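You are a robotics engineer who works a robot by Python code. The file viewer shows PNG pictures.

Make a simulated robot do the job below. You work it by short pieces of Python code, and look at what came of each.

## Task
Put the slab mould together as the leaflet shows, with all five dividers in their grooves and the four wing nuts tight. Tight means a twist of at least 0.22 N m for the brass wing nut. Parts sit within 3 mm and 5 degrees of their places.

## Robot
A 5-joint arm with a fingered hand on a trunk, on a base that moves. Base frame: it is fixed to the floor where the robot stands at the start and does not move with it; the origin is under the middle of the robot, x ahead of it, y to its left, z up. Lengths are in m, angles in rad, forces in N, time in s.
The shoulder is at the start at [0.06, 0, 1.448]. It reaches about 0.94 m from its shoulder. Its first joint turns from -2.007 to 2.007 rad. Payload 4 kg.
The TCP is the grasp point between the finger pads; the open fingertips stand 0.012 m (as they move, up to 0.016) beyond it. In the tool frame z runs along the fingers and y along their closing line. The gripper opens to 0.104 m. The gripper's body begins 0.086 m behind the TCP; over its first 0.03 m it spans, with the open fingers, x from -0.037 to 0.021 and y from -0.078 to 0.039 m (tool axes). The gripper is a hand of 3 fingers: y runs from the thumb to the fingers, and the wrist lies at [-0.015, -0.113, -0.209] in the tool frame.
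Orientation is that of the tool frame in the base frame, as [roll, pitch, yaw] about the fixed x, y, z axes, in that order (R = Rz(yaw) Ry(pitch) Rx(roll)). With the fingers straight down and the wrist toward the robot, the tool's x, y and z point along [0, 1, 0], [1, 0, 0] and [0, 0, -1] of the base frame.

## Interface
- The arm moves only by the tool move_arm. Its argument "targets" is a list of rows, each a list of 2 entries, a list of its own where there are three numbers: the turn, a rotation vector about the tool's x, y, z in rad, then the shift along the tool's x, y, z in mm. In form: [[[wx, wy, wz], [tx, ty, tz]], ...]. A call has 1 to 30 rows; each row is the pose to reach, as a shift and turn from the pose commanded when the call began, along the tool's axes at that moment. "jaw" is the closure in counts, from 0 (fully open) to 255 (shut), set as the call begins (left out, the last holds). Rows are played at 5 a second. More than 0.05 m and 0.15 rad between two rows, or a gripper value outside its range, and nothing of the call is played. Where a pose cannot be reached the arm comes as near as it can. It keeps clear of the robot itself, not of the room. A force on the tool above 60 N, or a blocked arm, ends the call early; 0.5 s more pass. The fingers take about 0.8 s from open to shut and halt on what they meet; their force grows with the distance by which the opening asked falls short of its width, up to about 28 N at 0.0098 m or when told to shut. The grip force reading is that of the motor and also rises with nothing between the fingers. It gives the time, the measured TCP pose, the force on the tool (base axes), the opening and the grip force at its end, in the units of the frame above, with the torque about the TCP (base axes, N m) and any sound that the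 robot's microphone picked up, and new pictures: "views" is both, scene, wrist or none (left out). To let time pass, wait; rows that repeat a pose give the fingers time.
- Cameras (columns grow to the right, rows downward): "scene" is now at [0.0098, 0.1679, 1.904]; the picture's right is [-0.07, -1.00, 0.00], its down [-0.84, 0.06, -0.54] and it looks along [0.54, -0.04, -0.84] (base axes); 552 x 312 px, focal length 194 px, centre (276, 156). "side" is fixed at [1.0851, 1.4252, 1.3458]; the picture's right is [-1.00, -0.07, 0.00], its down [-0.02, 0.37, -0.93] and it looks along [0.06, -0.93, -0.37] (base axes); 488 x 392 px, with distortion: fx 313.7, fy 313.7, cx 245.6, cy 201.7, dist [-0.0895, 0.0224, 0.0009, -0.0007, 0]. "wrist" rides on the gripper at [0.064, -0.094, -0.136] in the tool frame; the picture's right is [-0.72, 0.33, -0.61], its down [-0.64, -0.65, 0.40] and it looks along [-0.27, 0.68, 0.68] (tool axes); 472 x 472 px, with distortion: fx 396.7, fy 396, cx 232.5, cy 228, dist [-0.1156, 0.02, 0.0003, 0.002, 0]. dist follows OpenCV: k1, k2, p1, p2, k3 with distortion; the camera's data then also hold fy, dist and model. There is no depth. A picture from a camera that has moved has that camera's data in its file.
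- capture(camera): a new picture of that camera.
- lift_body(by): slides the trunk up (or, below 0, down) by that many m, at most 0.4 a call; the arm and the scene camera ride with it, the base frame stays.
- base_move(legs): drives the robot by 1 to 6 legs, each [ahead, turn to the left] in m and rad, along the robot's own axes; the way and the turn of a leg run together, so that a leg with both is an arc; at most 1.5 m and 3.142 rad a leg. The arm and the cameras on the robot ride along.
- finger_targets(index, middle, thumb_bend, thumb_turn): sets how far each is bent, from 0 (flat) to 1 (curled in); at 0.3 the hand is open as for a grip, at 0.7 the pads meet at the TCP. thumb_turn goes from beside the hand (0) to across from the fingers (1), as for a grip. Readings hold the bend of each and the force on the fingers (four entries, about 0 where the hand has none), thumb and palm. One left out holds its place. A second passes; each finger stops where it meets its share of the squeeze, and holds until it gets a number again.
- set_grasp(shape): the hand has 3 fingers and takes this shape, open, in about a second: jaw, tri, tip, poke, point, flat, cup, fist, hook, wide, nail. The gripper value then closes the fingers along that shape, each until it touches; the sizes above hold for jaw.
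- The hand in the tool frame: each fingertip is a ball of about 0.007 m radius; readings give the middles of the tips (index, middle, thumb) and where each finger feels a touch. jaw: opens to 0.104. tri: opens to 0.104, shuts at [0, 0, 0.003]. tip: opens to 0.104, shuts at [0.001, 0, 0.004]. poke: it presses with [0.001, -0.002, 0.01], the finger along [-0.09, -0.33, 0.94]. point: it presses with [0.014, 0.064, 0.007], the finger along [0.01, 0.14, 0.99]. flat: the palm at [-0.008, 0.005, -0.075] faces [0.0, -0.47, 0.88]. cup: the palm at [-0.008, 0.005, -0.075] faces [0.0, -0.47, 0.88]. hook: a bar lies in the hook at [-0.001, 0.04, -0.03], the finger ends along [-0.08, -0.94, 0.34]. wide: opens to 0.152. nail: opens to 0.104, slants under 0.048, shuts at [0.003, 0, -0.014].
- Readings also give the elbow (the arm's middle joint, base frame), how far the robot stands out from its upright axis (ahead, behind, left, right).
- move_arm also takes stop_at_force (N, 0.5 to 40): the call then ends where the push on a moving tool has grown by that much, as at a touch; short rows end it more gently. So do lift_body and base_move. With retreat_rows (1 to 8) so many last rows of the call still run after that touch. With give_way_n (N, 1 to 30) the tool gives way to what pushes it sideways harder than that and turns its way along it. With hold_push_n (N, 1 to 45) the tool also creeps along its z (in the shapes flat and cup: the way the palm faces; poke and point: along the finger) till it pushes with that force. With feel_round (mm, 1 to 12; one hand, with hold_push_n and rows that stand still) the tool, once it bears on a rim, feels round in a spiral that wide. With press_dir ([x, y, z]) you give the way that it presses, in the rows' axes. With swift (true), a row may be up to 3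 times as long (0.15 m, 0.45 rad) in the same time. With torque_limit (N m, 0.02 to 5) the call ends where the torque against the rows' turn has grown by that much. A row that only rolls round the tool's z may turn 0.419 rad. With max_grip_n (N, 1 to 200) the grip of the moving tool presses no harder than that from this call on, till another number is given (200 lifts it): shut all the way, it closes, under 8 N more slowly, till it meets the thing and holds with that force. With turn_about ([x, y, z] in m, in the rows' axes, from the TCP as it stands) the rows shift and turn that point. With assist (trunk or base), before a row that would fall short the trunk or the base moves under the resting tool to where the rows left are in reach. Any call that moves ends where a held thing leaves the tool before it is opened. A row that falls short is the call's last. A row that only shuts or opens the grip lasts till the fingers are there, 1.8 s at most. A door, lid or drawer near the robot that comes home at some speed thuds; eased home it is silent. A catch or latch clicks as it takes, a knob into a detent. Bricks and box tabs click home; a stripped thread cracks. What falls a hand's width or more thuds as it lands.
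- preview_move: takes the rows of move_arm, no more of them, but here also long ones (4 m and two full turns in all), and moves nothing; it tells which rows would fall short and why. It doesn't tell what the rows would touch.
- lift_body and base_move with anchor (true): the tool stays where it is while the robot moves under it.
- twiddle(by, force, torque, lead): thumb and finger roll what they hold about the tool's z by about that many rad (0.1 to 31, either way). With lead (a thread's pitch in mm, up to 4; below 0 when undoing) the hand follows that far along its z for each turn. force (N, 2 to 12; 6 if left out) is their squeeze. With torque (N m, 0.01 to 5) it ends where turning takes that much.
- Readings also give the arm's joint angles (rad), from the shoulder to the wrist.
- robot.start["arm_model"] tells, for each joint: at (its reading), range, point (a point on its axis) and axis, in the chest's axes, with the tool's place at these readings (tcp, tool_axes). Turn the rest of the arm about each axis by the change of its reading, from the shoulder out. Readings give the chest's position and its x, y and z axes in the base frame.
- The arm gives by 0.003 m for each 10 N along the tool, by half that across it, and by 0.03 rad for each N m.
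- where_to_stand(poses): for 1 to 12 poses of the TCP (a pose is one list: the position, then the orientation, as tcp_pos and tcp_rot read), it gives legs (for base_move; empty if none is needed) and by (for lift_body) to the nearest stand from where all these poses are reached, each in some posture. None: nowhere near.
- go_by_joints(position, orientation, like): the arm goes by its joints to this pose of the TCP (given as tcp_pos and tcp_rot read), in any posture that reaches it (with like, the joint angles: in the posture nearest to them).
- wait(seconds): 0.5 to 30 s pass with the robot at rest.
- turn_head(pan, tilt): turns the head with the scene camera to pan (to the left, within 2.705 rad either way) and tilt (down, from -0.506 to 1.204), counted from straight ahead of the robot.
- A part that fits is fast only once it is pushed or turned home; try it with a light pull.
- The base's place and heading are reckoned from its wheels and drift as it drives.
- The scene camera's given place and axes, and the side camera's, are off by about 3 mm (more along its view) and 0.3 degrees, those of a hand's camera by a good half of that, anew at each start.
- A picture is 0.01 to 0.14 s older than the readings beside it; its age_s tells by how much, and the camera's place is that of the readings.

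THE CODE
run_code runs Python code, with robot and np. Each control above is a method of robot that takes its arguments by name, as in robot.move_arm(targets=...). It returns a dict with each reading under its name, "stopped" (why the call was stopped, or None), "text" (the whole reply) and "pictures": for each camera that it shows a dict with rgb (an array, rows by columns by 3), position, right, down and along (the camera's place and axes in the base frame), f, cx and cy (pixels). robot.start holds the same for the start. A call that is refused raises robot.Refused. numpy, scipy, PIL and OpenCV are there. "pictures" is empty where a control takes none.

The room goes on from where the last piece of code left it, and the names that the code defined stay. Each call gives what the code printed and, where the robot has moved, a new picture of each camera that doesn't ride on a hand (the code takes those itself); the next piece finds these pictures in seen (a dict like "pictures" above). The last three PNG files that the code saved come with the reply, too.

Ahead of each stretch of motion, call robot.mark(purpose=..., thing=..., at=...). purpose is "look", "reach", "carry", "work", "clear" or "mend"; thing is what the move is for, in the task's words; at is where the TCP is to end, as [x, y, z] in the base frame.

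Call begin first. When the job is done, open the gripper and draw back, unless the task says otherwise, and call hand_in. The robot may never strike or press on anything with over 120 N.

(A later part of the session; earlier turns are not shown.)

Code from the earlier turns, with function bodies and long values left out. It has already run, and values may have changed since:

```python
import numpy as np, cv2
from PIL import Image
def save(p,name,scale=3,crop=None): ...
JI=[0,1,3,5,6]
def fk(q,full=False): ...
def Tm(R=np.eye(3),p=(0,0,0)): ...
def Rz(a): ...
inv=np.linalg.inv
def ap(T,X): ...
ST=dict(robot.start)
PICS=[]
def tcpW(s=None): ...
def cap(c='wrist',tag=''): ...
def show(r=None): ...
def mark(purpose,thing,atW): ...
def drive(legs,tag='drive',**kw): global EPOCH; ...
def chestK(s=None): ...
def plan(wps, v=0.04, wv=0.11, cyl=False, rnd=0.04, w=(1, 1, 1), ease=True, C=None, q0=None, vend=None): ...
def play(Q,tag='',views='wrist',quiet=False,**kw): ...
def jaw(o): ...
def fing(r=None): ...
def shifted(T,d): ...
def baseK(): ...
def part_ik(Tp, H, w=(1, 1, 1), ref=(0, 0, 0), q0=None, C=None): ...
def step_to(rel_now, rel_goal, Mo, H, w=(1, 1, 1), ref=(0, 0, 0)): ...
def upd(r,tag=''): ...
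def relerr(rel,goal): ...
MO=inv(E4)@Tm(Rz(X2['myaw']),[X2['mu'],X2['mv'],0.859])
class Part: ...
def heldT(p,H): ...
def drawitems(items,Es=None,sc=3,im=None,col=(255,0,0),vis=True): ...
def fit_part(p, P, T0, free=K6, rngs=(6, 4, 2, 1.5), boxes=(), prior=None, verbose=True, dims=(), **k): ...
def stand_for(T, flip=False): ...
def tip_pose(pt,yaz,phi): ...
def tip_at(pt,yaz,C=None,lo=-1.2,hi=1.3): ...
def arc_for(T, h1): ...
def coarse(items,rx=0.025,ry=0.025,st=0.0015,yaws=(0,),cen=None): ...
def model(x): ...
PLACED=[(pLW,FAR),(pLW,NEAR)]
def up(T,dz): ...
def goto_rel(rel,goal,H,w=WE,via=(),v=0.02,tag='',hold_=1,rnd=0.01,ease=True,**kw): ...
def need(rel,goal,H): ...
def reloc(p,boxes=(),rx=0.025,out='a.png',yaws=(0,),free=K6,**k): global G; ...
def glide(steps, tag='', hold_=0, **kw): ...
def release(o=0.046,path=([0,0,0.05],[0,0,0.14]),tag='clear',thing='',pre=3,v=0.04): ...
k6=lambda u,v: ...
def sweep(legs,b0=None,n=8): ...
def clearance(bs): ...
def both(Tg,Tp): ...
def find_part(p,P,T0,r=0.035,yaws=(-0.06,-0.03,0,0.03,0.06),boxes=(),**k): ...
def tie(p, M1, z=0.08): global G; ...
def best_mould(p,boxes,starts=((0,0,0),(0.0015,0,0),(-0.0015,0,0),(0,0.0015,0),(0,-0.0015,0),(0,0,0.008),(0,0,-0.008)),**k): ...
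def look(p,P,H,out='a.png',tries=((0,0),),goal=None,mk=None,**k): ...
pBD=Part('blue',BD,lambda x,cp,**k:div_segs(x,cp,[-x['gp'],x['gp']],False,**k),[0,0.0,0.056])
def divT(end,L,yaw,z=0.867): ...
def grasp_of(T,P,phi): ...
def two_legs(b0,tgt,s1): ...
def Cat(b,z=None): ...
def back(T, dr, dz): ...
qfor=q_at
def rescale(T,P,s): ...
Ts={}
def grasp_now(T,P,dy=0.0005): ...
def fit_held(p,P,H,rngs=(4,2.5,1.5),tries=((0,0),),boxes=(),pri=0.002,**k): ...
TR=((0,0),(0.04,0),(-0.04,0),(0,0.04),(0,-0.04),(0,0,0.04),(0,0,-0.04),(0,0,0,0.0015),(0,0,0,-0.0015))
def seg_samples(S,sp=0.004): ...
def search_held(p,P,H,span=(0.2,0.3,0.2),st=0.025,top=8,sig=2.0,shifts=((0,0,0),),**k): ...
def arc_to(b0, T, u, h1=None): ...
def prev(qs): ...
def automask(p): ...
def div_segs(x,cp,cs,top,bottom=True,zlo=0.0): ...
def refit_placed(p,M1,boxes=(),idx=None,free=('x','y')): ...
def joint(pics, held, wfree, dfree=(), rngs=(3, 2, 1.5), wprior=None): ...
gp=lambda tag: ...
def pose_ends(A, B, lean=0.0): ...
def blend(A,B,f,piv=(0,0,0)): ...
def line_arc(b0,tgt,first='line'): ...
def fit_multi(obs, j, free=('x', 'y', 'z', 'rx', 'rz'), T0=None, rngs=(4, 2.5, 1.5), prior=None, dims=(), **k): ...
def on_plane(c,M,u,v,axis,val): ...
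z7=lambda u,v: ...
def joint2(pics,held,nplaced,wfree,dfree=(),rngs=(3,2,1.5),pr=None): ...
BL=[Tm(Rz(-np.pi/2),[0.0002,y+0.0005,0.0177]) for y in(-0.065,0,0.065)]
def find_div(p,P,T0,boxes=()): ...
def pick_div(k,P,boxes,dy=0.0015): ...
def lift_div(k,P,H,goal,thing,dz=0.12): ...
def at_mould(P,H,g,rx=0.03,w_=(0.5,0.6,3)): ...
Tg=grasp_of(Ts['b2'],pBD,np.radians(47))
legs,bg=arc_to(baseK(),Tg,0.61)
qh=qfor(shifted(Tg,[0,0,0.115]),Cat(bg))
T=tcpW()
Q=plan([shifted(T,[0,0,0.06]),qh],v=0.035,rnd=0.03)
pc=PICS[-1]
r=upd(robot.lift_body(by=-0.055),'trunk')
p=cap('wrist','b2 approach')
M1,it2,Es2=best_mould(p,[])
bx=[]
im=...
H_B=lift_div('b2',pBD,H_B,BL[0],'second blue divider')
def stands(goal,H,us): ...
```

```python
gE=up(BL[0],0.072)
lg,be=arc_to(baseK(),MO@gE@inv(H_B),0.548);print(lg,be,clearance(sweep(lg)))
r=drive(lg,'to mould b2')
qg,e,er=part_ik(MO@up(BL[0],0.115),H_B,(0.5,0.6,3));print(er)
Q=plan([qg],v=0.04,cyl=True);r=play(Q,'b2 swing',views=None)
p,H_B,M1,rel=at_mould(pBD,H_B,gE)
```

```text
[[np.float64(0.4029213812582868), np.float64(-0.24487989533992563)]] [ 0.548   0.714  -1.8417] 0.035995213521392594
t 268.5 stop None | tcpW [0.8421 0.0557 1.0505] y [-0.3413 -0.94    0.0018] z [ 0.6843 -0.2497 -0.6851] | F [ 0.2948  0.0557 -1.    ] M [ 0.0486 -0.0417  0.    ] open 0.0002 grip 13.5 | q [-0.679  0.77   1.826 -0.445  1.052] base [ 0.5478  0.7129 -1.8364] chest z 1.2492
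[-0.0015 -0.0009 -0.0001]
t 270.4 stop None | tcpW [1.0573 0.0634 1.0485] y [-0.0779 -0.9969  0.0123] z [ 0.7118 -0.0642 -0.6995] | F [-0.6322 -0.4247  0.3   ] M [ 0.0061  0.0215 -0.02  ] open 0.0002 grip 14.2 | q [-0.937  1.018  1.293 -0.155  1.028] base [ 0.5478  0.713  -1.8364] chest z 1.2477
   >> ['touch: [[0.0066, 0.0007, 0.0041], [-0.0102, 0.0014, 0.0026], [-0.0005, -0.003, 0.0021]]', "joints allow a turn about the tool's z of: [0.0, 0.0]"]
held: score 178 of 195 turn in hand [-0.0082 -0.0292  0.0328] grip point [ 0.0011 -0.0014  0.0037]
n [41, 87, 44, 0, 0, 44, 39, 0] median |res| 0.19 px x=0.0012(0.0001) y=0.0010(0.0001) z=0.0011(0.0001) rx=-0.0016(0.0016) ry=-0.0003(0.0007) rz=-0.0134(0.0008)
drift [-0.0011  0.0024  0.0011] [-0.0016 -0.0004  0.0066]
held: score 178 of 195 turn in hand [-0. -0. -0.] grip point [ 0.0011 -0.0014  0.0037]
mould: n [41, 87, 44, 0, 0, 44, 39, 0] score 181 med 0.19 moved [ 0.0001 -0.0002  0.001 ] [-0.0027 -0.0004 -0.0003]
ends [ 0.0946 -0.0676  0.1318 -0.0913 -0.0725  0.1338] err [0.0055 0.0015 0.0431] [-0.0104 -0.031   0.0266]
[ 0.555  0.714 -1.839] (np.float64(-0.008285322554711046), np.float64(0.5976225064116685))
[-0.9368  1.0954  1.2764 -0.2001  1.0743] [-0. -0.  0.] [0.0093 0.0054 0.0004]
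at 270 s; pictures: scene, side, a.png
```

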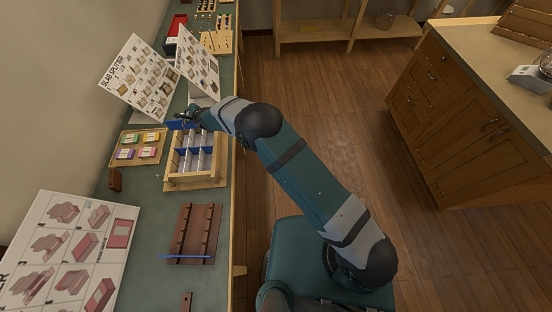

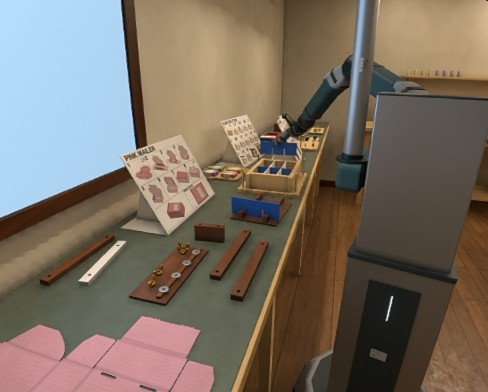

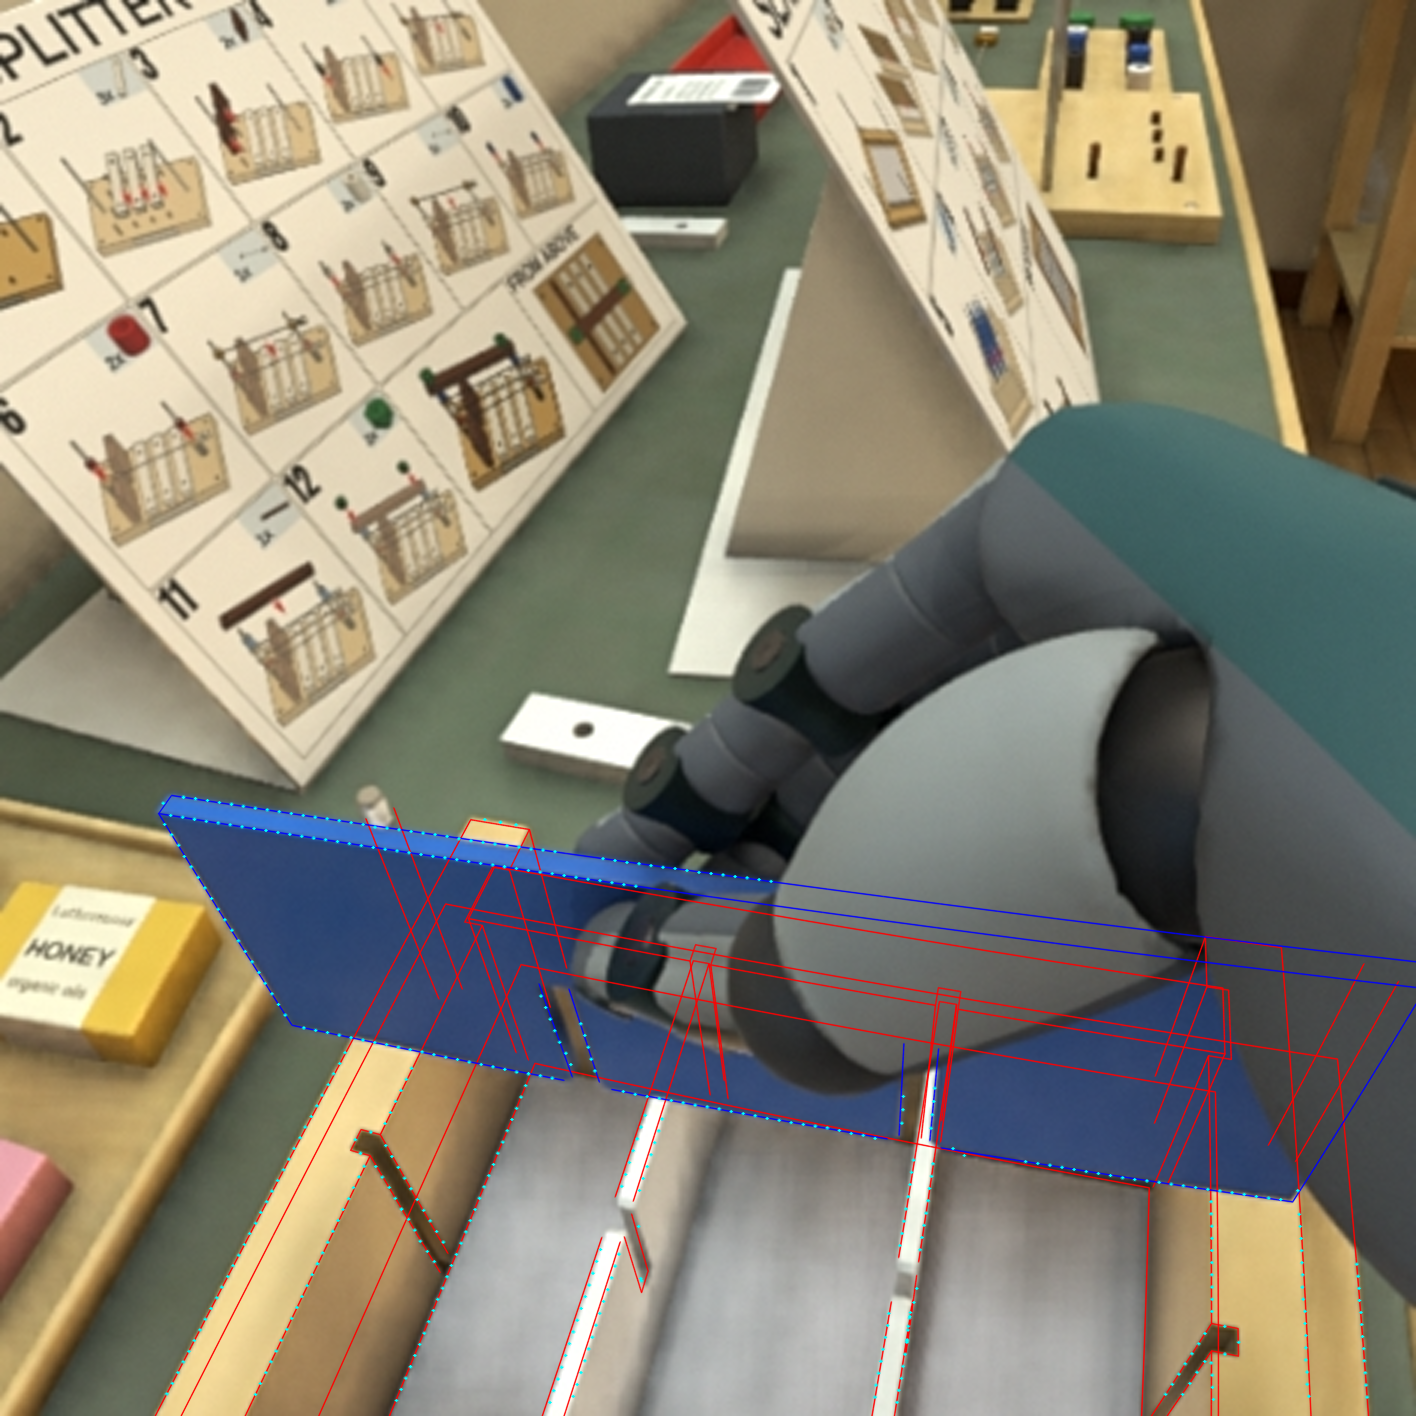

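```python
g=pose_ends([0.0931,-0.0643,0.0920],[-0.0928,-0.0642,0.0900])
r=goto_rel(rel,g,H_B,w=(0.5,0.6,3),via=[up(g,0.018)],v=0.02,rnd=0.012,tag='b2 over')
p=PICS[-1]
H_B,M1,rel=look(p,pBD,H_B,goal=g,pri=0.004,tries=TR)
o_=refit_placed(p,M1,[pBD.box(heldT(p,H_B),0.001)],idx=(0,1,4,5))
```

```text
left over [0.0032 0.0018 0.0001]
t 271.7 stop None | tcpW [1.0526 0.065  1.005 ] y [-0.1104 -0.9935 -0.0265] z [ 0.7255 -0.0624 -0.6854] | F [-0.1788 -0.1342 -0.1   ] M [ 0.0215 -0.0063  0.    ] open 0.0002 grip 14.1 | q [-0.935  1.093  1.286 -0.211  1.077] base [ 0.5525  0.7136 -1.8428] chest z 1.2477
   >> ['touch: [[0.0048, 0.0009, 0.0039], [-0.0103, 0.0019, 0.0036], [0.0006, -0.0032, 0.0026]]', "joints allow a turn about the tool's z of: [0.0, 0.0]"]
held: score 181 of 196 turn in hand [-0.0099  0.015  -0.015 ] grip point [ 0.0005 -0.0015  0.0035]
mould: n [45, 121, 45, 0, 29, 27, 34, 25] score 212 med 0.19 moved [0.0006 0.0012 0.0001] [-0.0065 -0.0025 -0.006 ]
ends [ 0.0905 -0.0646  0.0894 -0.0955 -0.0628  0.0893] err [-0.0005 -0.0027 -0.0016] [-0.0102  0.0237 -0.0093]
0 lw [ 0.0979 -0.0011  0.0117] [ 0.  0. -0.] was [0.0981 0.0004] 82 121
1 lw [-0.0978 -0.0017  0.0117] [ 0.  0. -0.] was [-0.0978  0.0005] 41 44
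4 white [0.03   0.0042 0.0177] [-0. -0. -0.] was [0.031  0.0016] 38 46
5 white [-0.0304  0.0002  0.0177] [-0.  0. -0.] was [-0.03    0.0007] 14 31
at 272 s; pictures: scene, side, a.png
```

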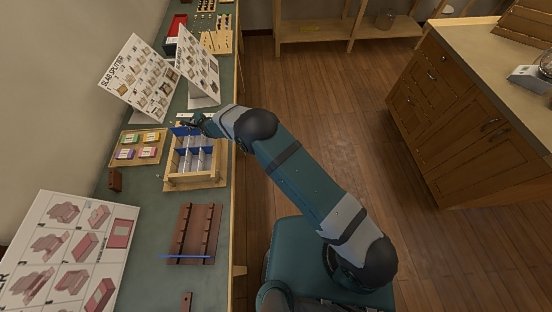

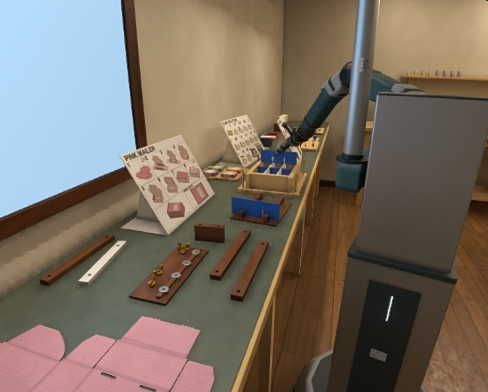

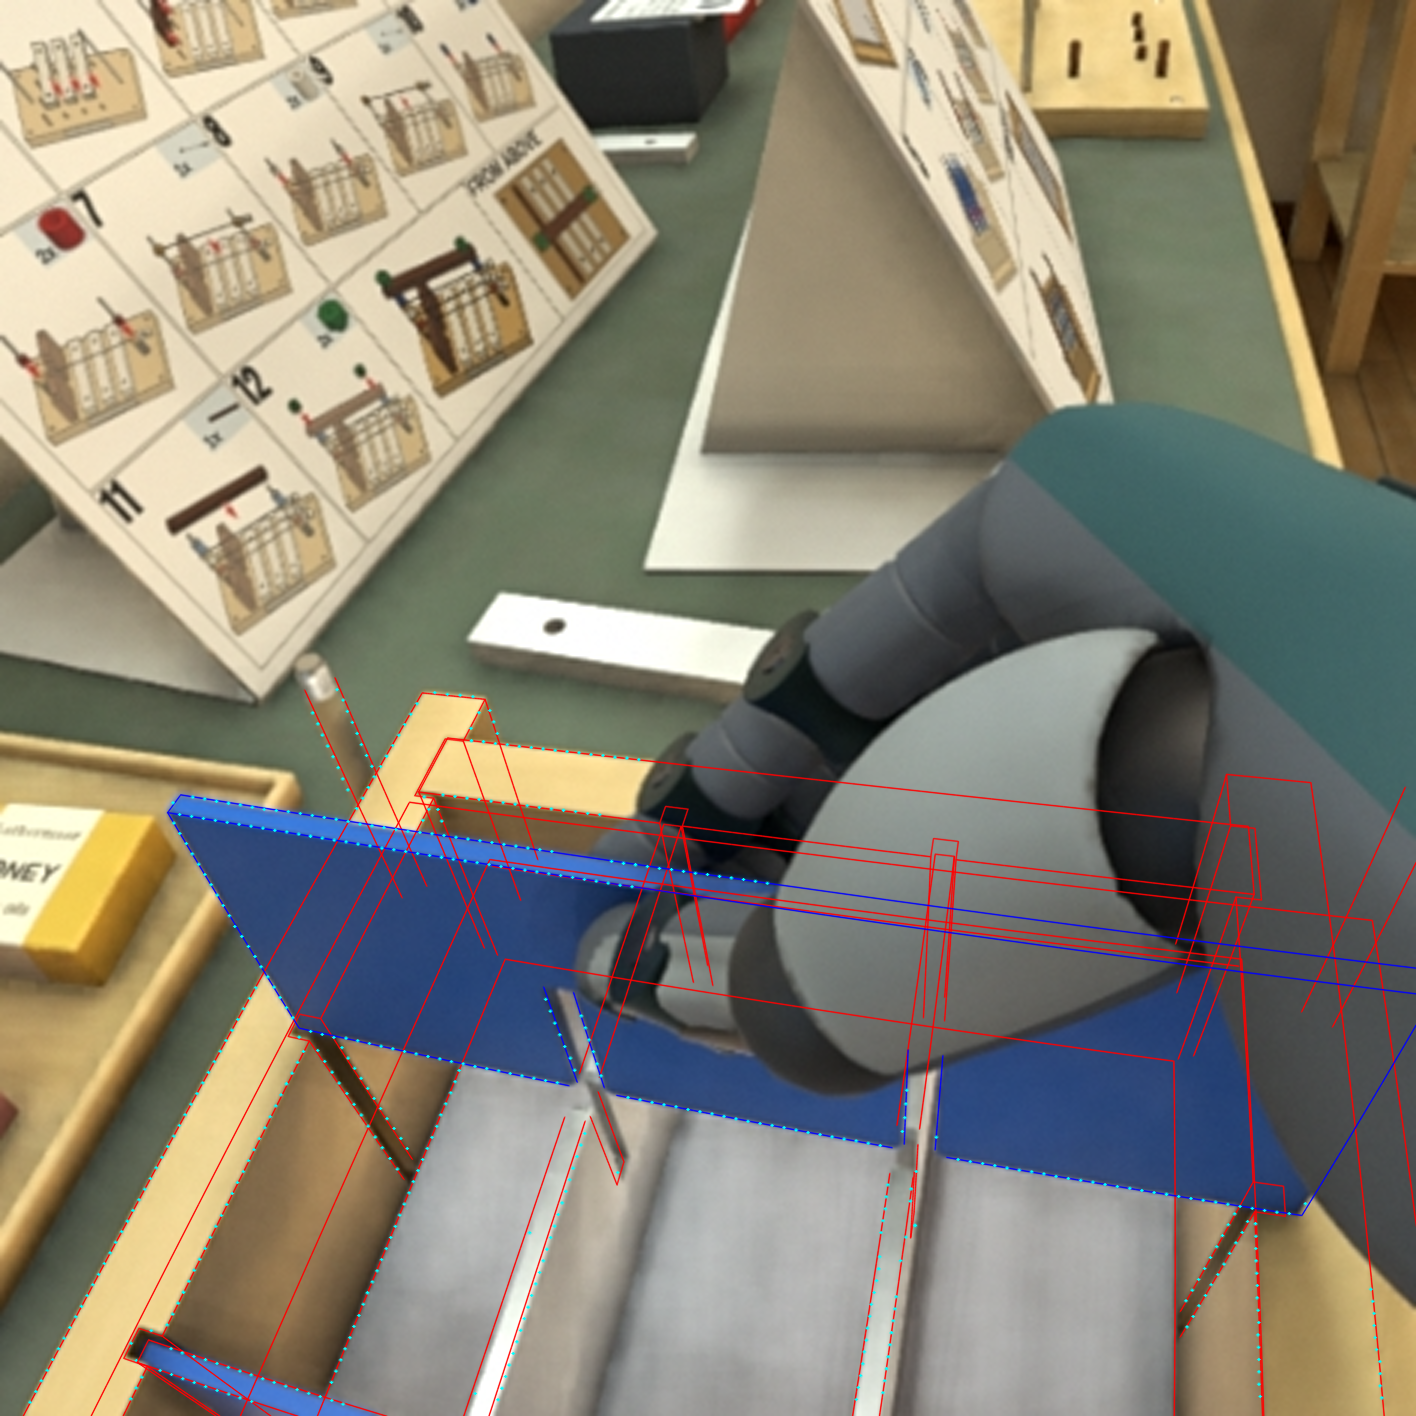

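```python
def walls_fit(p,boxes,starts=None):
    st=starts or ((0,0,0),(0.0015,0,0),(-0.0015,0,0),(0,0.0015,0),(0,-0.0015,0),(0,-0.003,0),(0,0.003,0),(0,0,0.008),(0,0,-0.008),(0,-0.002,0.008),(0,0.002,-0.008))
    return best_mould(p,list(boxes)+[P.box(MO@T,0.0015) for P,T in PLACED[4:]],starts=st,placed=PLACED[:4])
Th=heldT(p,H_B)
M1,it2,Es2=walls_fit(p,[pBD.box(Th,0.001)]);rel=inv(M1)@Th;print(ap(rel,[[0,.093,0],[0,-.093,0]]).ravel())
o_=refit_placed(p,M1,[pBD.box(Th,0.001)],idx=(0,1))
im=drawitems(it2,Es2,sc=6);raw=cv2.resize(p['rgb'],None,fx=6,fy=6,interpolation=cv2.INTER_CUBIC)
Image.fromarray(np.vstack([np.hstack([x[1950:2450,450:1050],x[2250:2750,2200:2800]]) for x in(raw,im)])).save('a.png')
pp=gp('at mould');Mx,_,_=walls_fit(pp,[pBD.box(heldT(pp,H_B),0.002)]);o_=refit_placed(pp,Mx,[pBD.box(heldT(pp,H_B),0.002)],idx=(0,1));print(ap(inv(Mx)@Th,[[0,.093,0],[0,-.093,0]]).ravel())
```

```text
mould: n [39, 122, 44, 0, 29] score 205 med 0.08 moved [ 0.0002 -0.0007  0.0001] [-0.0056 -0.0001 -0.0015]
[ 0.0903 -0.0642  0.0896 -0.0957 -0.0627  0.0891]
0 lw [0.0981 0.0003 0.0117] [0. 0. 0.] was [0.0981 0.0004] 114 123
1 lw [-0.0978  0.0007  0.0117] [ 0.  0. -0.] was [-0.0978  0.0005] 39 44
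mould: n [40, 87, 40, 0, 0] score 144 med 0.13 moved [-0.0003 -0.002   0.0009] [-0.0036  0.0006  0.0053]
0 lw [0.0981 0.0003 0.0117] [ 0. -0.  0.] was [0.0981 0.0004] 82 87
1 lw [-0.0978  0.0006  0.0117] [-0.  0.  0.] was [-0.0978  0.0005] 22 40
[ 0.0903 -0.0634  0.089  -0.0956 -0.0606  0.0884]
at 272 s; pictures: a.png
```

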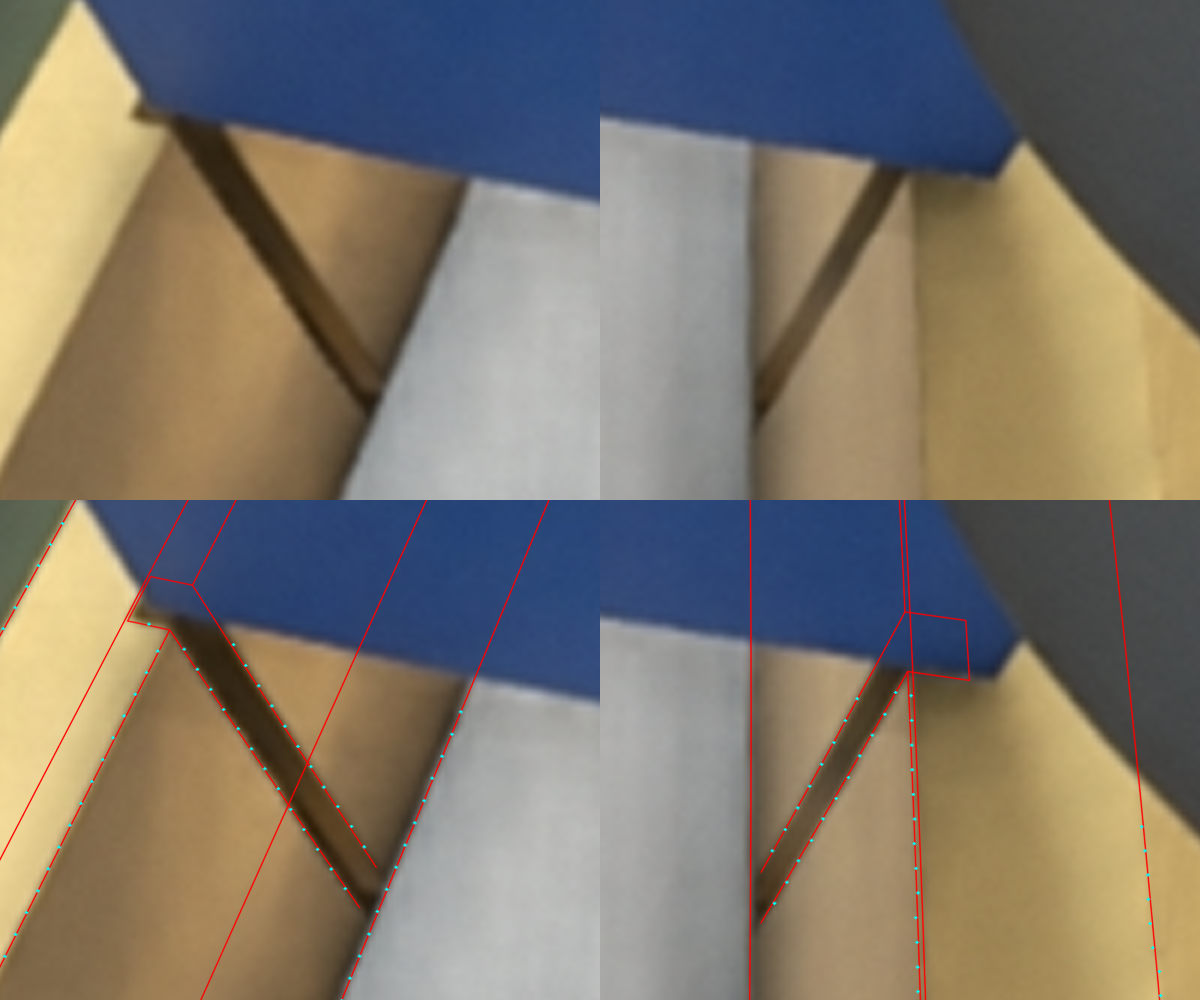

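```python
def look(p,P,H,out='a.png',tries=((0,0),),goal=None,**k):
    H2,it,Es=fit_held(p,P,H,tries=tries,**k);Th=heldT(p,H2)
    M1,it2,Es2=walls_fit(p,[P.box(Th,0.001)]);rel=inv(M1)@Th
    a=P.d['L']/2;print('ends',ap(rel,[[0,a,0],[0,-a,0]]).ravel(),'err',*(relerr(rel,goal) if goal is not None else ()))
    if out: Image.fromarray(drawitems(it,Es,im=drawitems(it2,Es2),col=(0,255,0))).save(out)
    tie(p,M1)
    return H2,M1,rel
g=pose_ends([0.0931,-0.0646,0.0890],[-0.0928,-0.0644,0.0890],0.01)
r=goto_rel(rel,g,H_B,w=(0.3,0.3,3),v=0.002,ease=False,tag='b2 fine')
p=PICS[-1]
H_B,M1,rel=look(p,pBD,H_B,goal=g,pri=0.004,tries=TR)
```

```text
left over [0.0028 0.0024 0.0001]
t 272.6 stop None | tcpW [1.0562 0.0642 1.006 ] y [-0.1003 -0.9949 -0.0134] z [ 0.7264 -0.064  -0.6843] | F [ 0.5654 -0.3005 -1.    ] M [ 0.0449 -0.0221 -0.01  ] open 0.0002 grip 13.3 | q [-0.939  1.098  1.279 -0.216  1.07 ] base [ 0.5486  0.7089 -1.8368] chest z 1.2477
   >> ['touch: [[0.0066, 0.0011, 0.0042], [-0.0099, 0.0016, 0.0032], [0.0013, -0.0037, 0.0036]]', "joints allow a turn about the tool's z of: [0.0, 0.0]"]
held: score 186 of 199 turn in hand [-0.0007 -0.0092  0.0126] grip point [ 0.0011 -0.0013  0.004 ]
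mould: n [39, 119, 46, 0, 26] score 203 med 0.07 moved [ 0.0002 -0.0003  0.0009] [-0.0054  0.0008 -0.0025]
ends [ 0.0935 -0.0644  0.0891 -0.0925 -0.0663  0.0886] err [ 0.0009  0.0004 -0.0001] [ 0.003  -0.0067  0.0116]
at 273 s; pictures: scene, side, a.png
```

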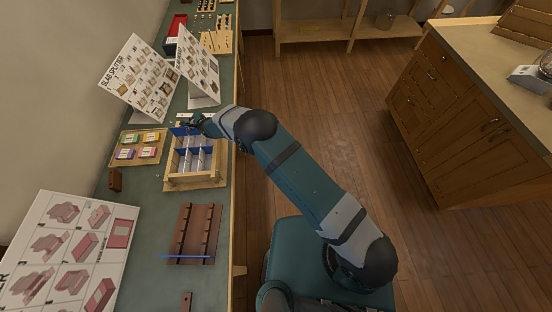

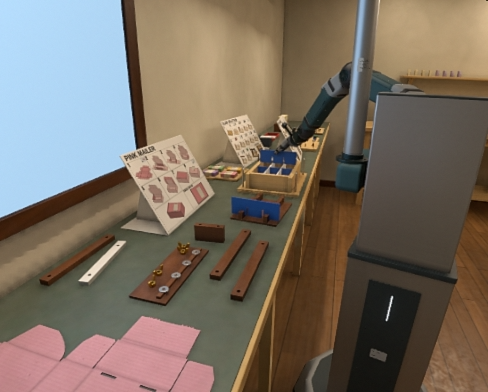

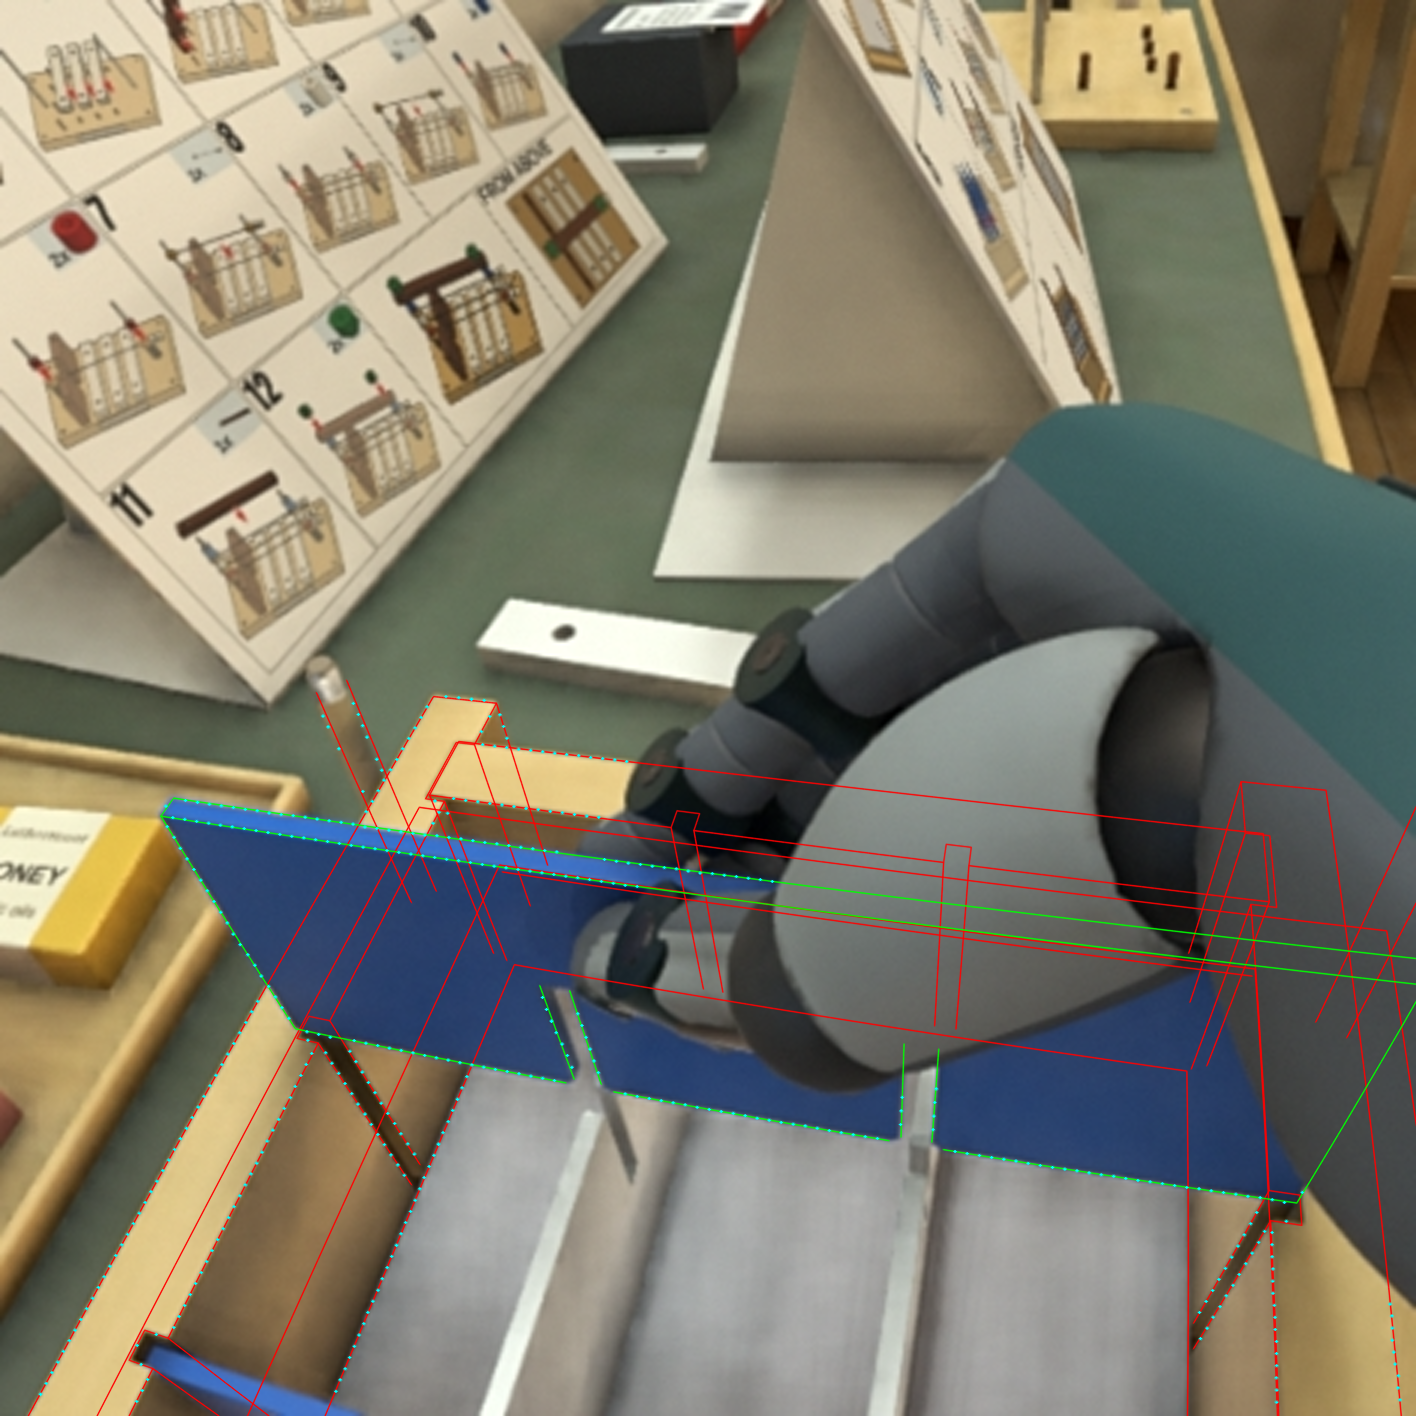

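```python
g1=pose_ends([0.0932,-0.0646,0.0878],[-0.0927,-0.0646,0.0935],0.0)
g=pose_ends([0.0932,-0.0646,0.0822],[-0.0927,-0.0646,0.0880],0.0)
qs=[step_to(rel,x,MO,H_B,(1.5,0.2,3)) for x in(g1,g)];print(qs[1][2])
q0=np.array(ST['joint angles']);Q=[q0+(qs[0][0]-q0)*f for f in(0,0.4,0.8,1)]+[qs[0][0]+(qs[1][0]-qs[0][0])*f for f in(0.35,0.7,1,1)]
r=play(Q,'b2 far in',stop_at_force=2)
p=PICS[-1]
H_B,M1,rel=look(p,pBD,H_B,goal=g,pri=0.004,tries=TR)
```

```text
[0.0014 0.0648 0.0006]
t 274.2 stop None | tcpW [1.0577 0.0601 1.0034] y [-0.108  -0.9914 -0.0737] z [ 0.7046 -0.024  -0.7092] | F [0.3223 0.9778 0.3   ] M [ 0.0271 -0.0355  0.    ] open 0.0002 grip 14.1 | q [-0.937  1.112  1.215 -0.101  1.087] base [ 0.5469  0.7076 -1.8343] chest z 1.2477
   >> ['touch: [[0.0055, 0.0011, 0.0041], [-0.01, 0.0033, 0.0036], [0.0006, -0.0024, 0.0026]]', "joints allow a turn about the tool's z of: [0.0, 0.0]"]
held: score 184 of 200 turn in hand [ 0.0138  0.0327 -0.019 ] grip point [ 0.001  -0.0013  0.0037]
mould: n [40, 123, 37, 0, 31] score 203 med 0.08 moved [-0.0001 -0.0004  0.0013] [-0.0042  0.0016  0.0012]
ends [ 0.094  -0.0652  0.0856 -0.0919 -0.0614  0.0884] err [-0.0013  0.0007  0.0019] [ 0.0172  0.0966 -0.0194]
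at 274 s; pictures: scene, side, a.png
```

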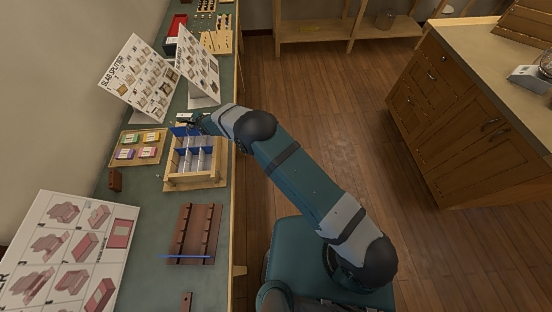

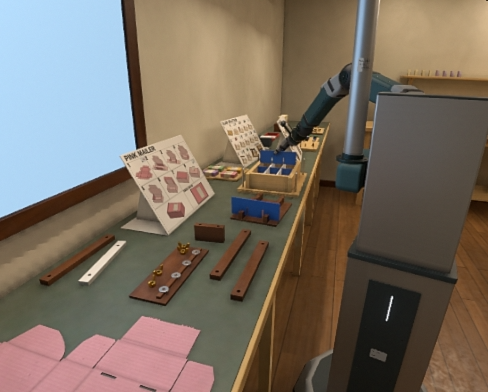

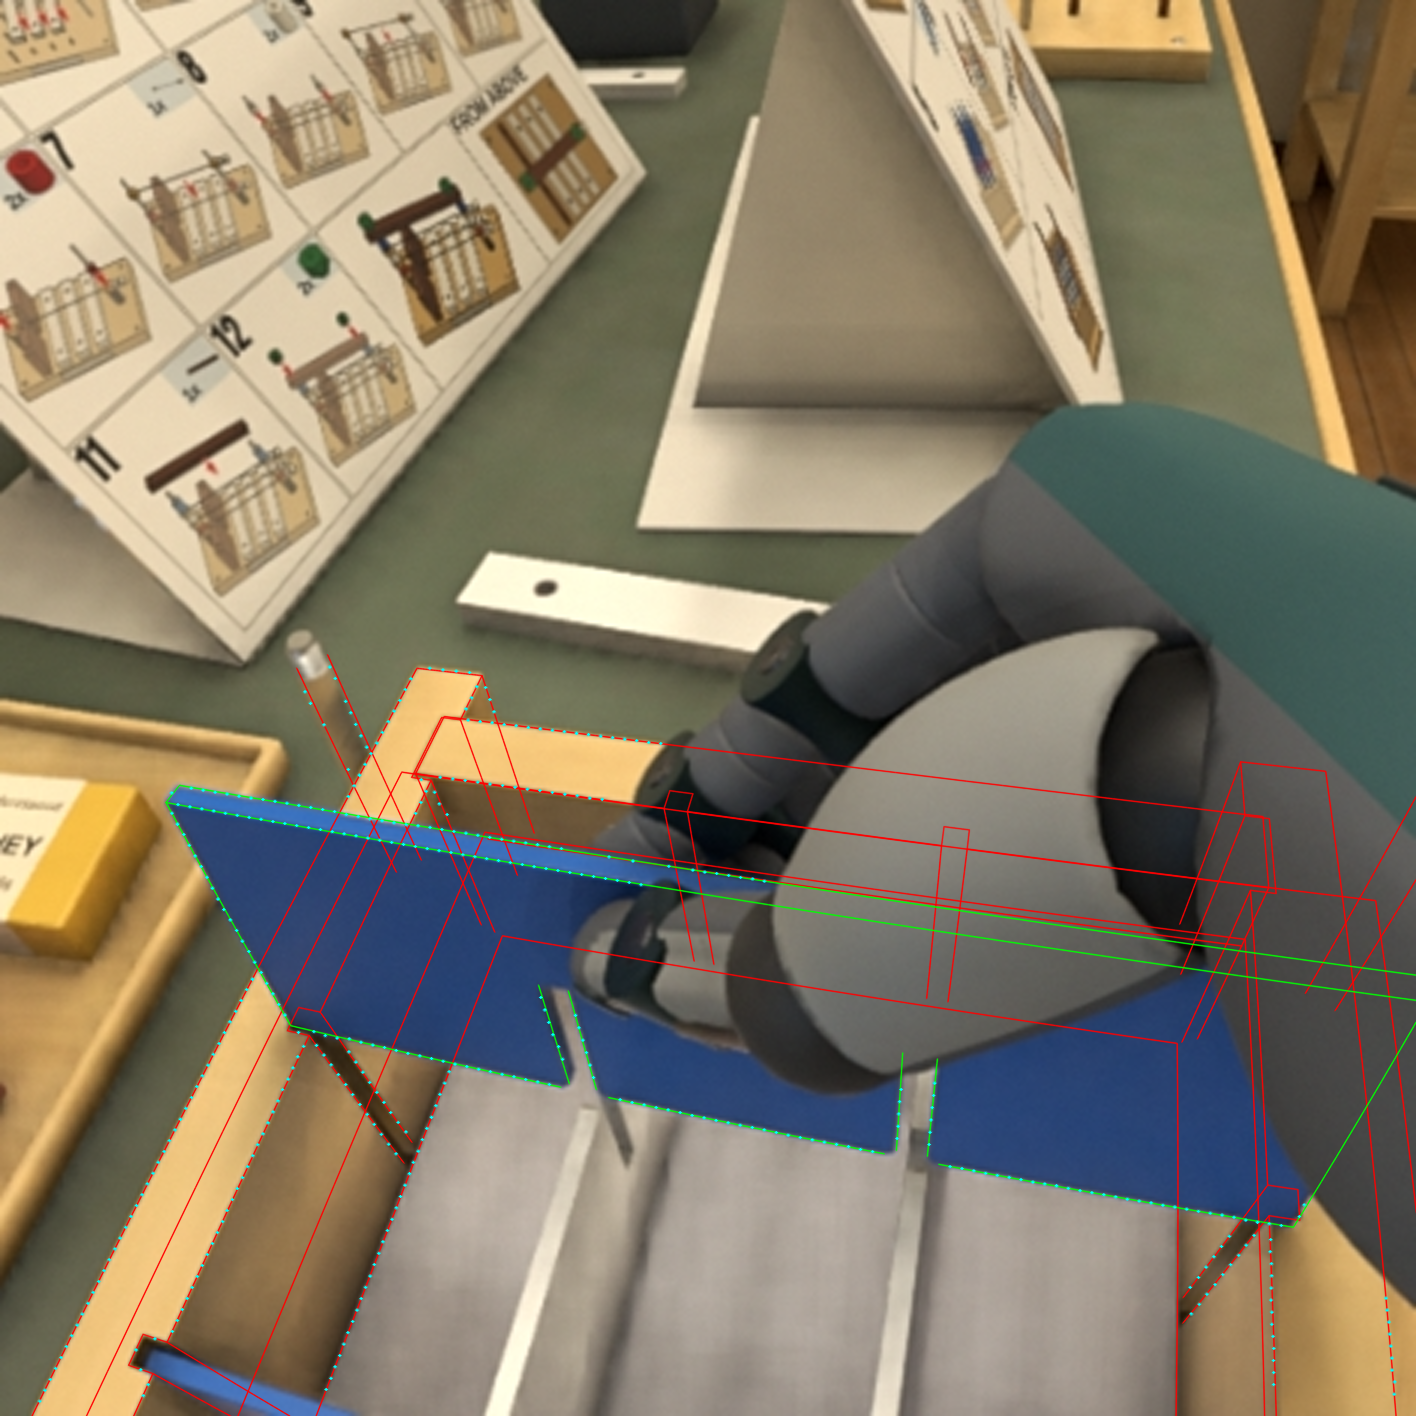

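```python
pp=gp('b2 over');H_A,_,_=fit_held(pp,pBD,H_B,tries=TR,pri=0.004)
relA=rel@inv(H_B)@H_A;e_=ap(relA,[[0,.093,0],[0,-.093,0]]);print(e_)
dx,dy=0.0931-e_[0,0],-0.0646-e_[0,1];print(dx,dy)
mark('mend','second blue divider',(MO@BL[0]@inv(H_B))[:3,3])
r=glide([([0,0,0.0035],2),([dx,dy,0.0035],2)],tag='b2 relift',hold_=1)
p=PICS[-1]
H_B,M1,rel=look(p,pBD,H_A,goal=g,pri=0.004,tries=TR)
```

```text
held: score 181 of 196 turn in hand [-0.0129 -0.0236  0.0064] grip point [ 0.0005 -0.0015  0.0035]
[[ 0.0928 -0.0656  0.0843]
 [-0.0931 -0.0632  0.0894]]
0.0002877230742003717 0.0010239056745685732
t 275.3 stop None | tcpW [1.0572 0.0602 1.0049] y [-0.1092 -0.9913 -0.0737] z [ 0.7046 -0.0248 -0.7092] | F [-0.383   0.9452 -0.6   ] M [0.0159 0.0234 0.03  ] open 0.0002 grip 14.2 | q [-0.937  1.105  1.222 -0.101  1.087] base [ 0.5475  0.7082 -1.8354] chest z 1.2477
   >> ['touch: [[0.0046, 0.002, 0.0044], [-0.0102, 0.0021, 0.0027], [0.0008, -0.0031, 0.0033]]', "joints allow a turn about the tool's z of: [0.0, 0.0]"]
held: score 179 of 199 turn in hand [-0.0041  0.0262 -0.011 ] grip point [ 0.001  -0.0012  0.0038]
mould: n [37, 121, 39, 0, 31] score 207 med 0.08 moved [-0.0001 -0.0015  0.001 ] [-0.0045 -0.0001  0.0011]
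ends [ 0.0931 -0.0643  0.0862 -0.0928 -0.0599  0.0924] err [-0.0025 -0.0003  0.0042] [-0.001   0.0992 -0.0232]
at 275 s; pictures: scene, side, a.png
```

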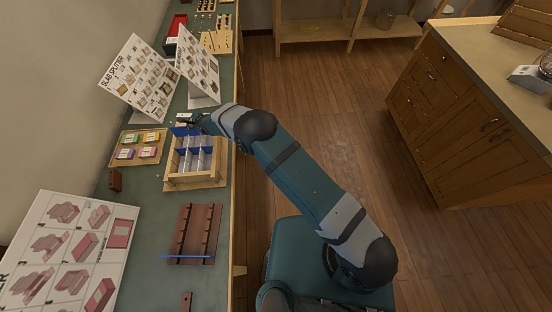

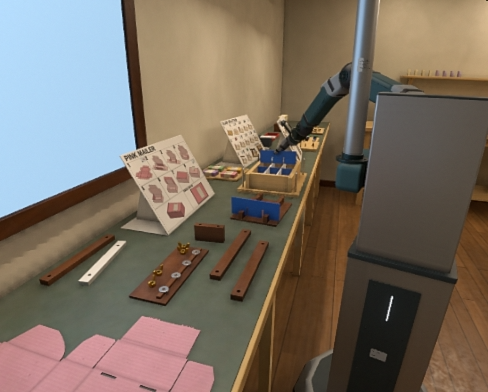

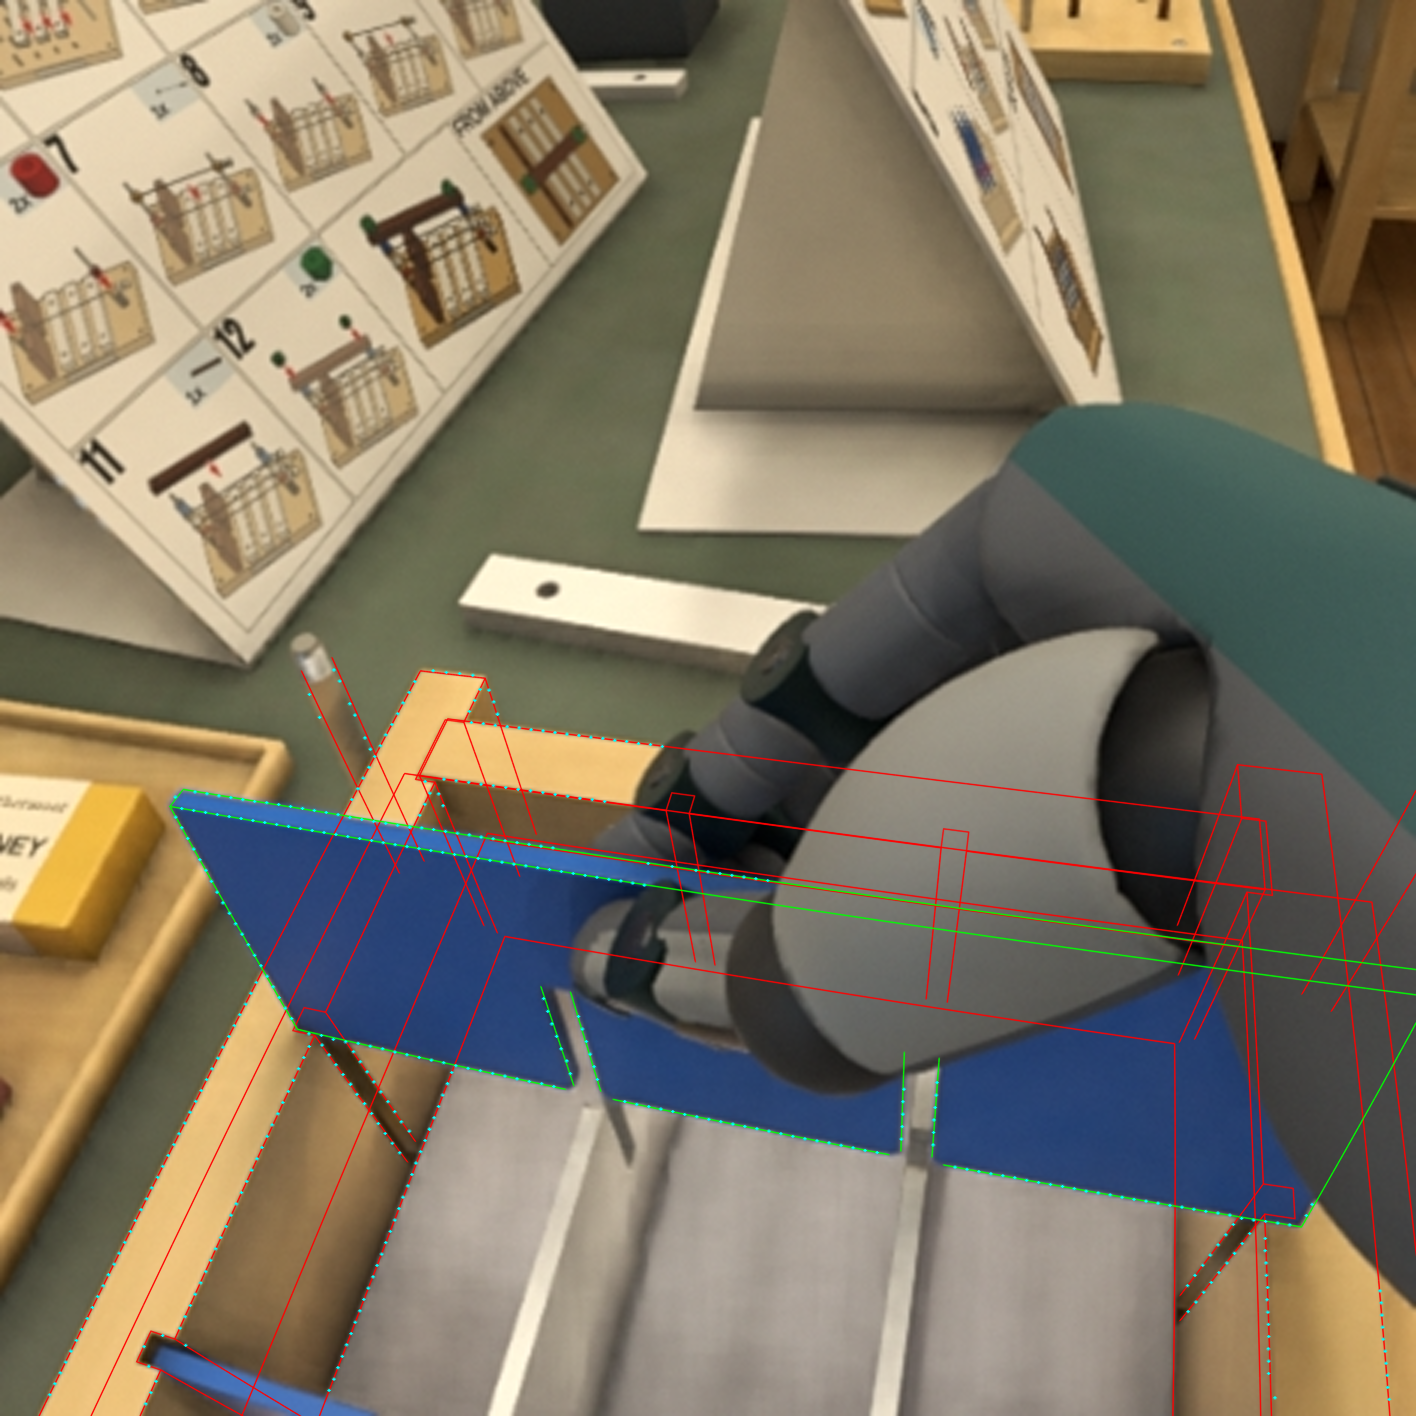

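```python
g=pose_ends([0.0933,-0.0646,0.0965],[-0.0925,-0.0644,0.0885],0.0)
qg,e,er=step_to(rel,g,MO,H_B,(0.5,0.6,3),ref=(0,-0.093,0));print(er)
q0=np.array(ST['joint angles']);Q=[q0+(qg-q0)*f for f in(0,0.2,0.5,0.8,1,1)]
r=play(Q,'b2 righted');p=PICS[-1]
H_B,M1,rel=look(p,pBD,H_B,goal=g,pri=0.004,tries=TR)
```

```text
[-0.0212 -0.013  -0.001 ]
t 276.6 stop None | tcpW [1.0564 0.066  1.0075] y [-0.0892 -0.9954  0.0336] z [ 0.7428 -0.0889 -0.6636] | F [ 0.3449 -0.749   0.3   ] M [0. 0. 0.] open 0.0002 grip 14.0 | q [-0.939  1.096  1.314 -0.305  1.052] base [ 0.5483  0.7099 -1.8365] chest z 1.2477
   >> ['touch: [[0.0049, 0.0014, 0.0035], [-0.0101, 0.0024, 0.0038], [0.0015, -0.0031, 0.0032]]', "joints allow a turn about the tool's z of: [0.0, 0.0]"]
held: score 184 of 198 turn in hand [-0.0011  0.0016 -0.0014] grip point [ 0.0011 -0.0014  0.0036]
mould: n [40, 116, 38, 0, 19] score 187 med 0.07 moved [0.0005 0.0007 0.0014] [-0.0051 -0.0007 -0.0015]
ends [ 0.0938 -0.0648  0.0929 -0.0921 -0.0641  0.0887] err [-0.0001  0.0004 -0.0017] [-0.0204 -0.0109 -0.0024]
at 277 s; pictures: scene, side, a.png
```

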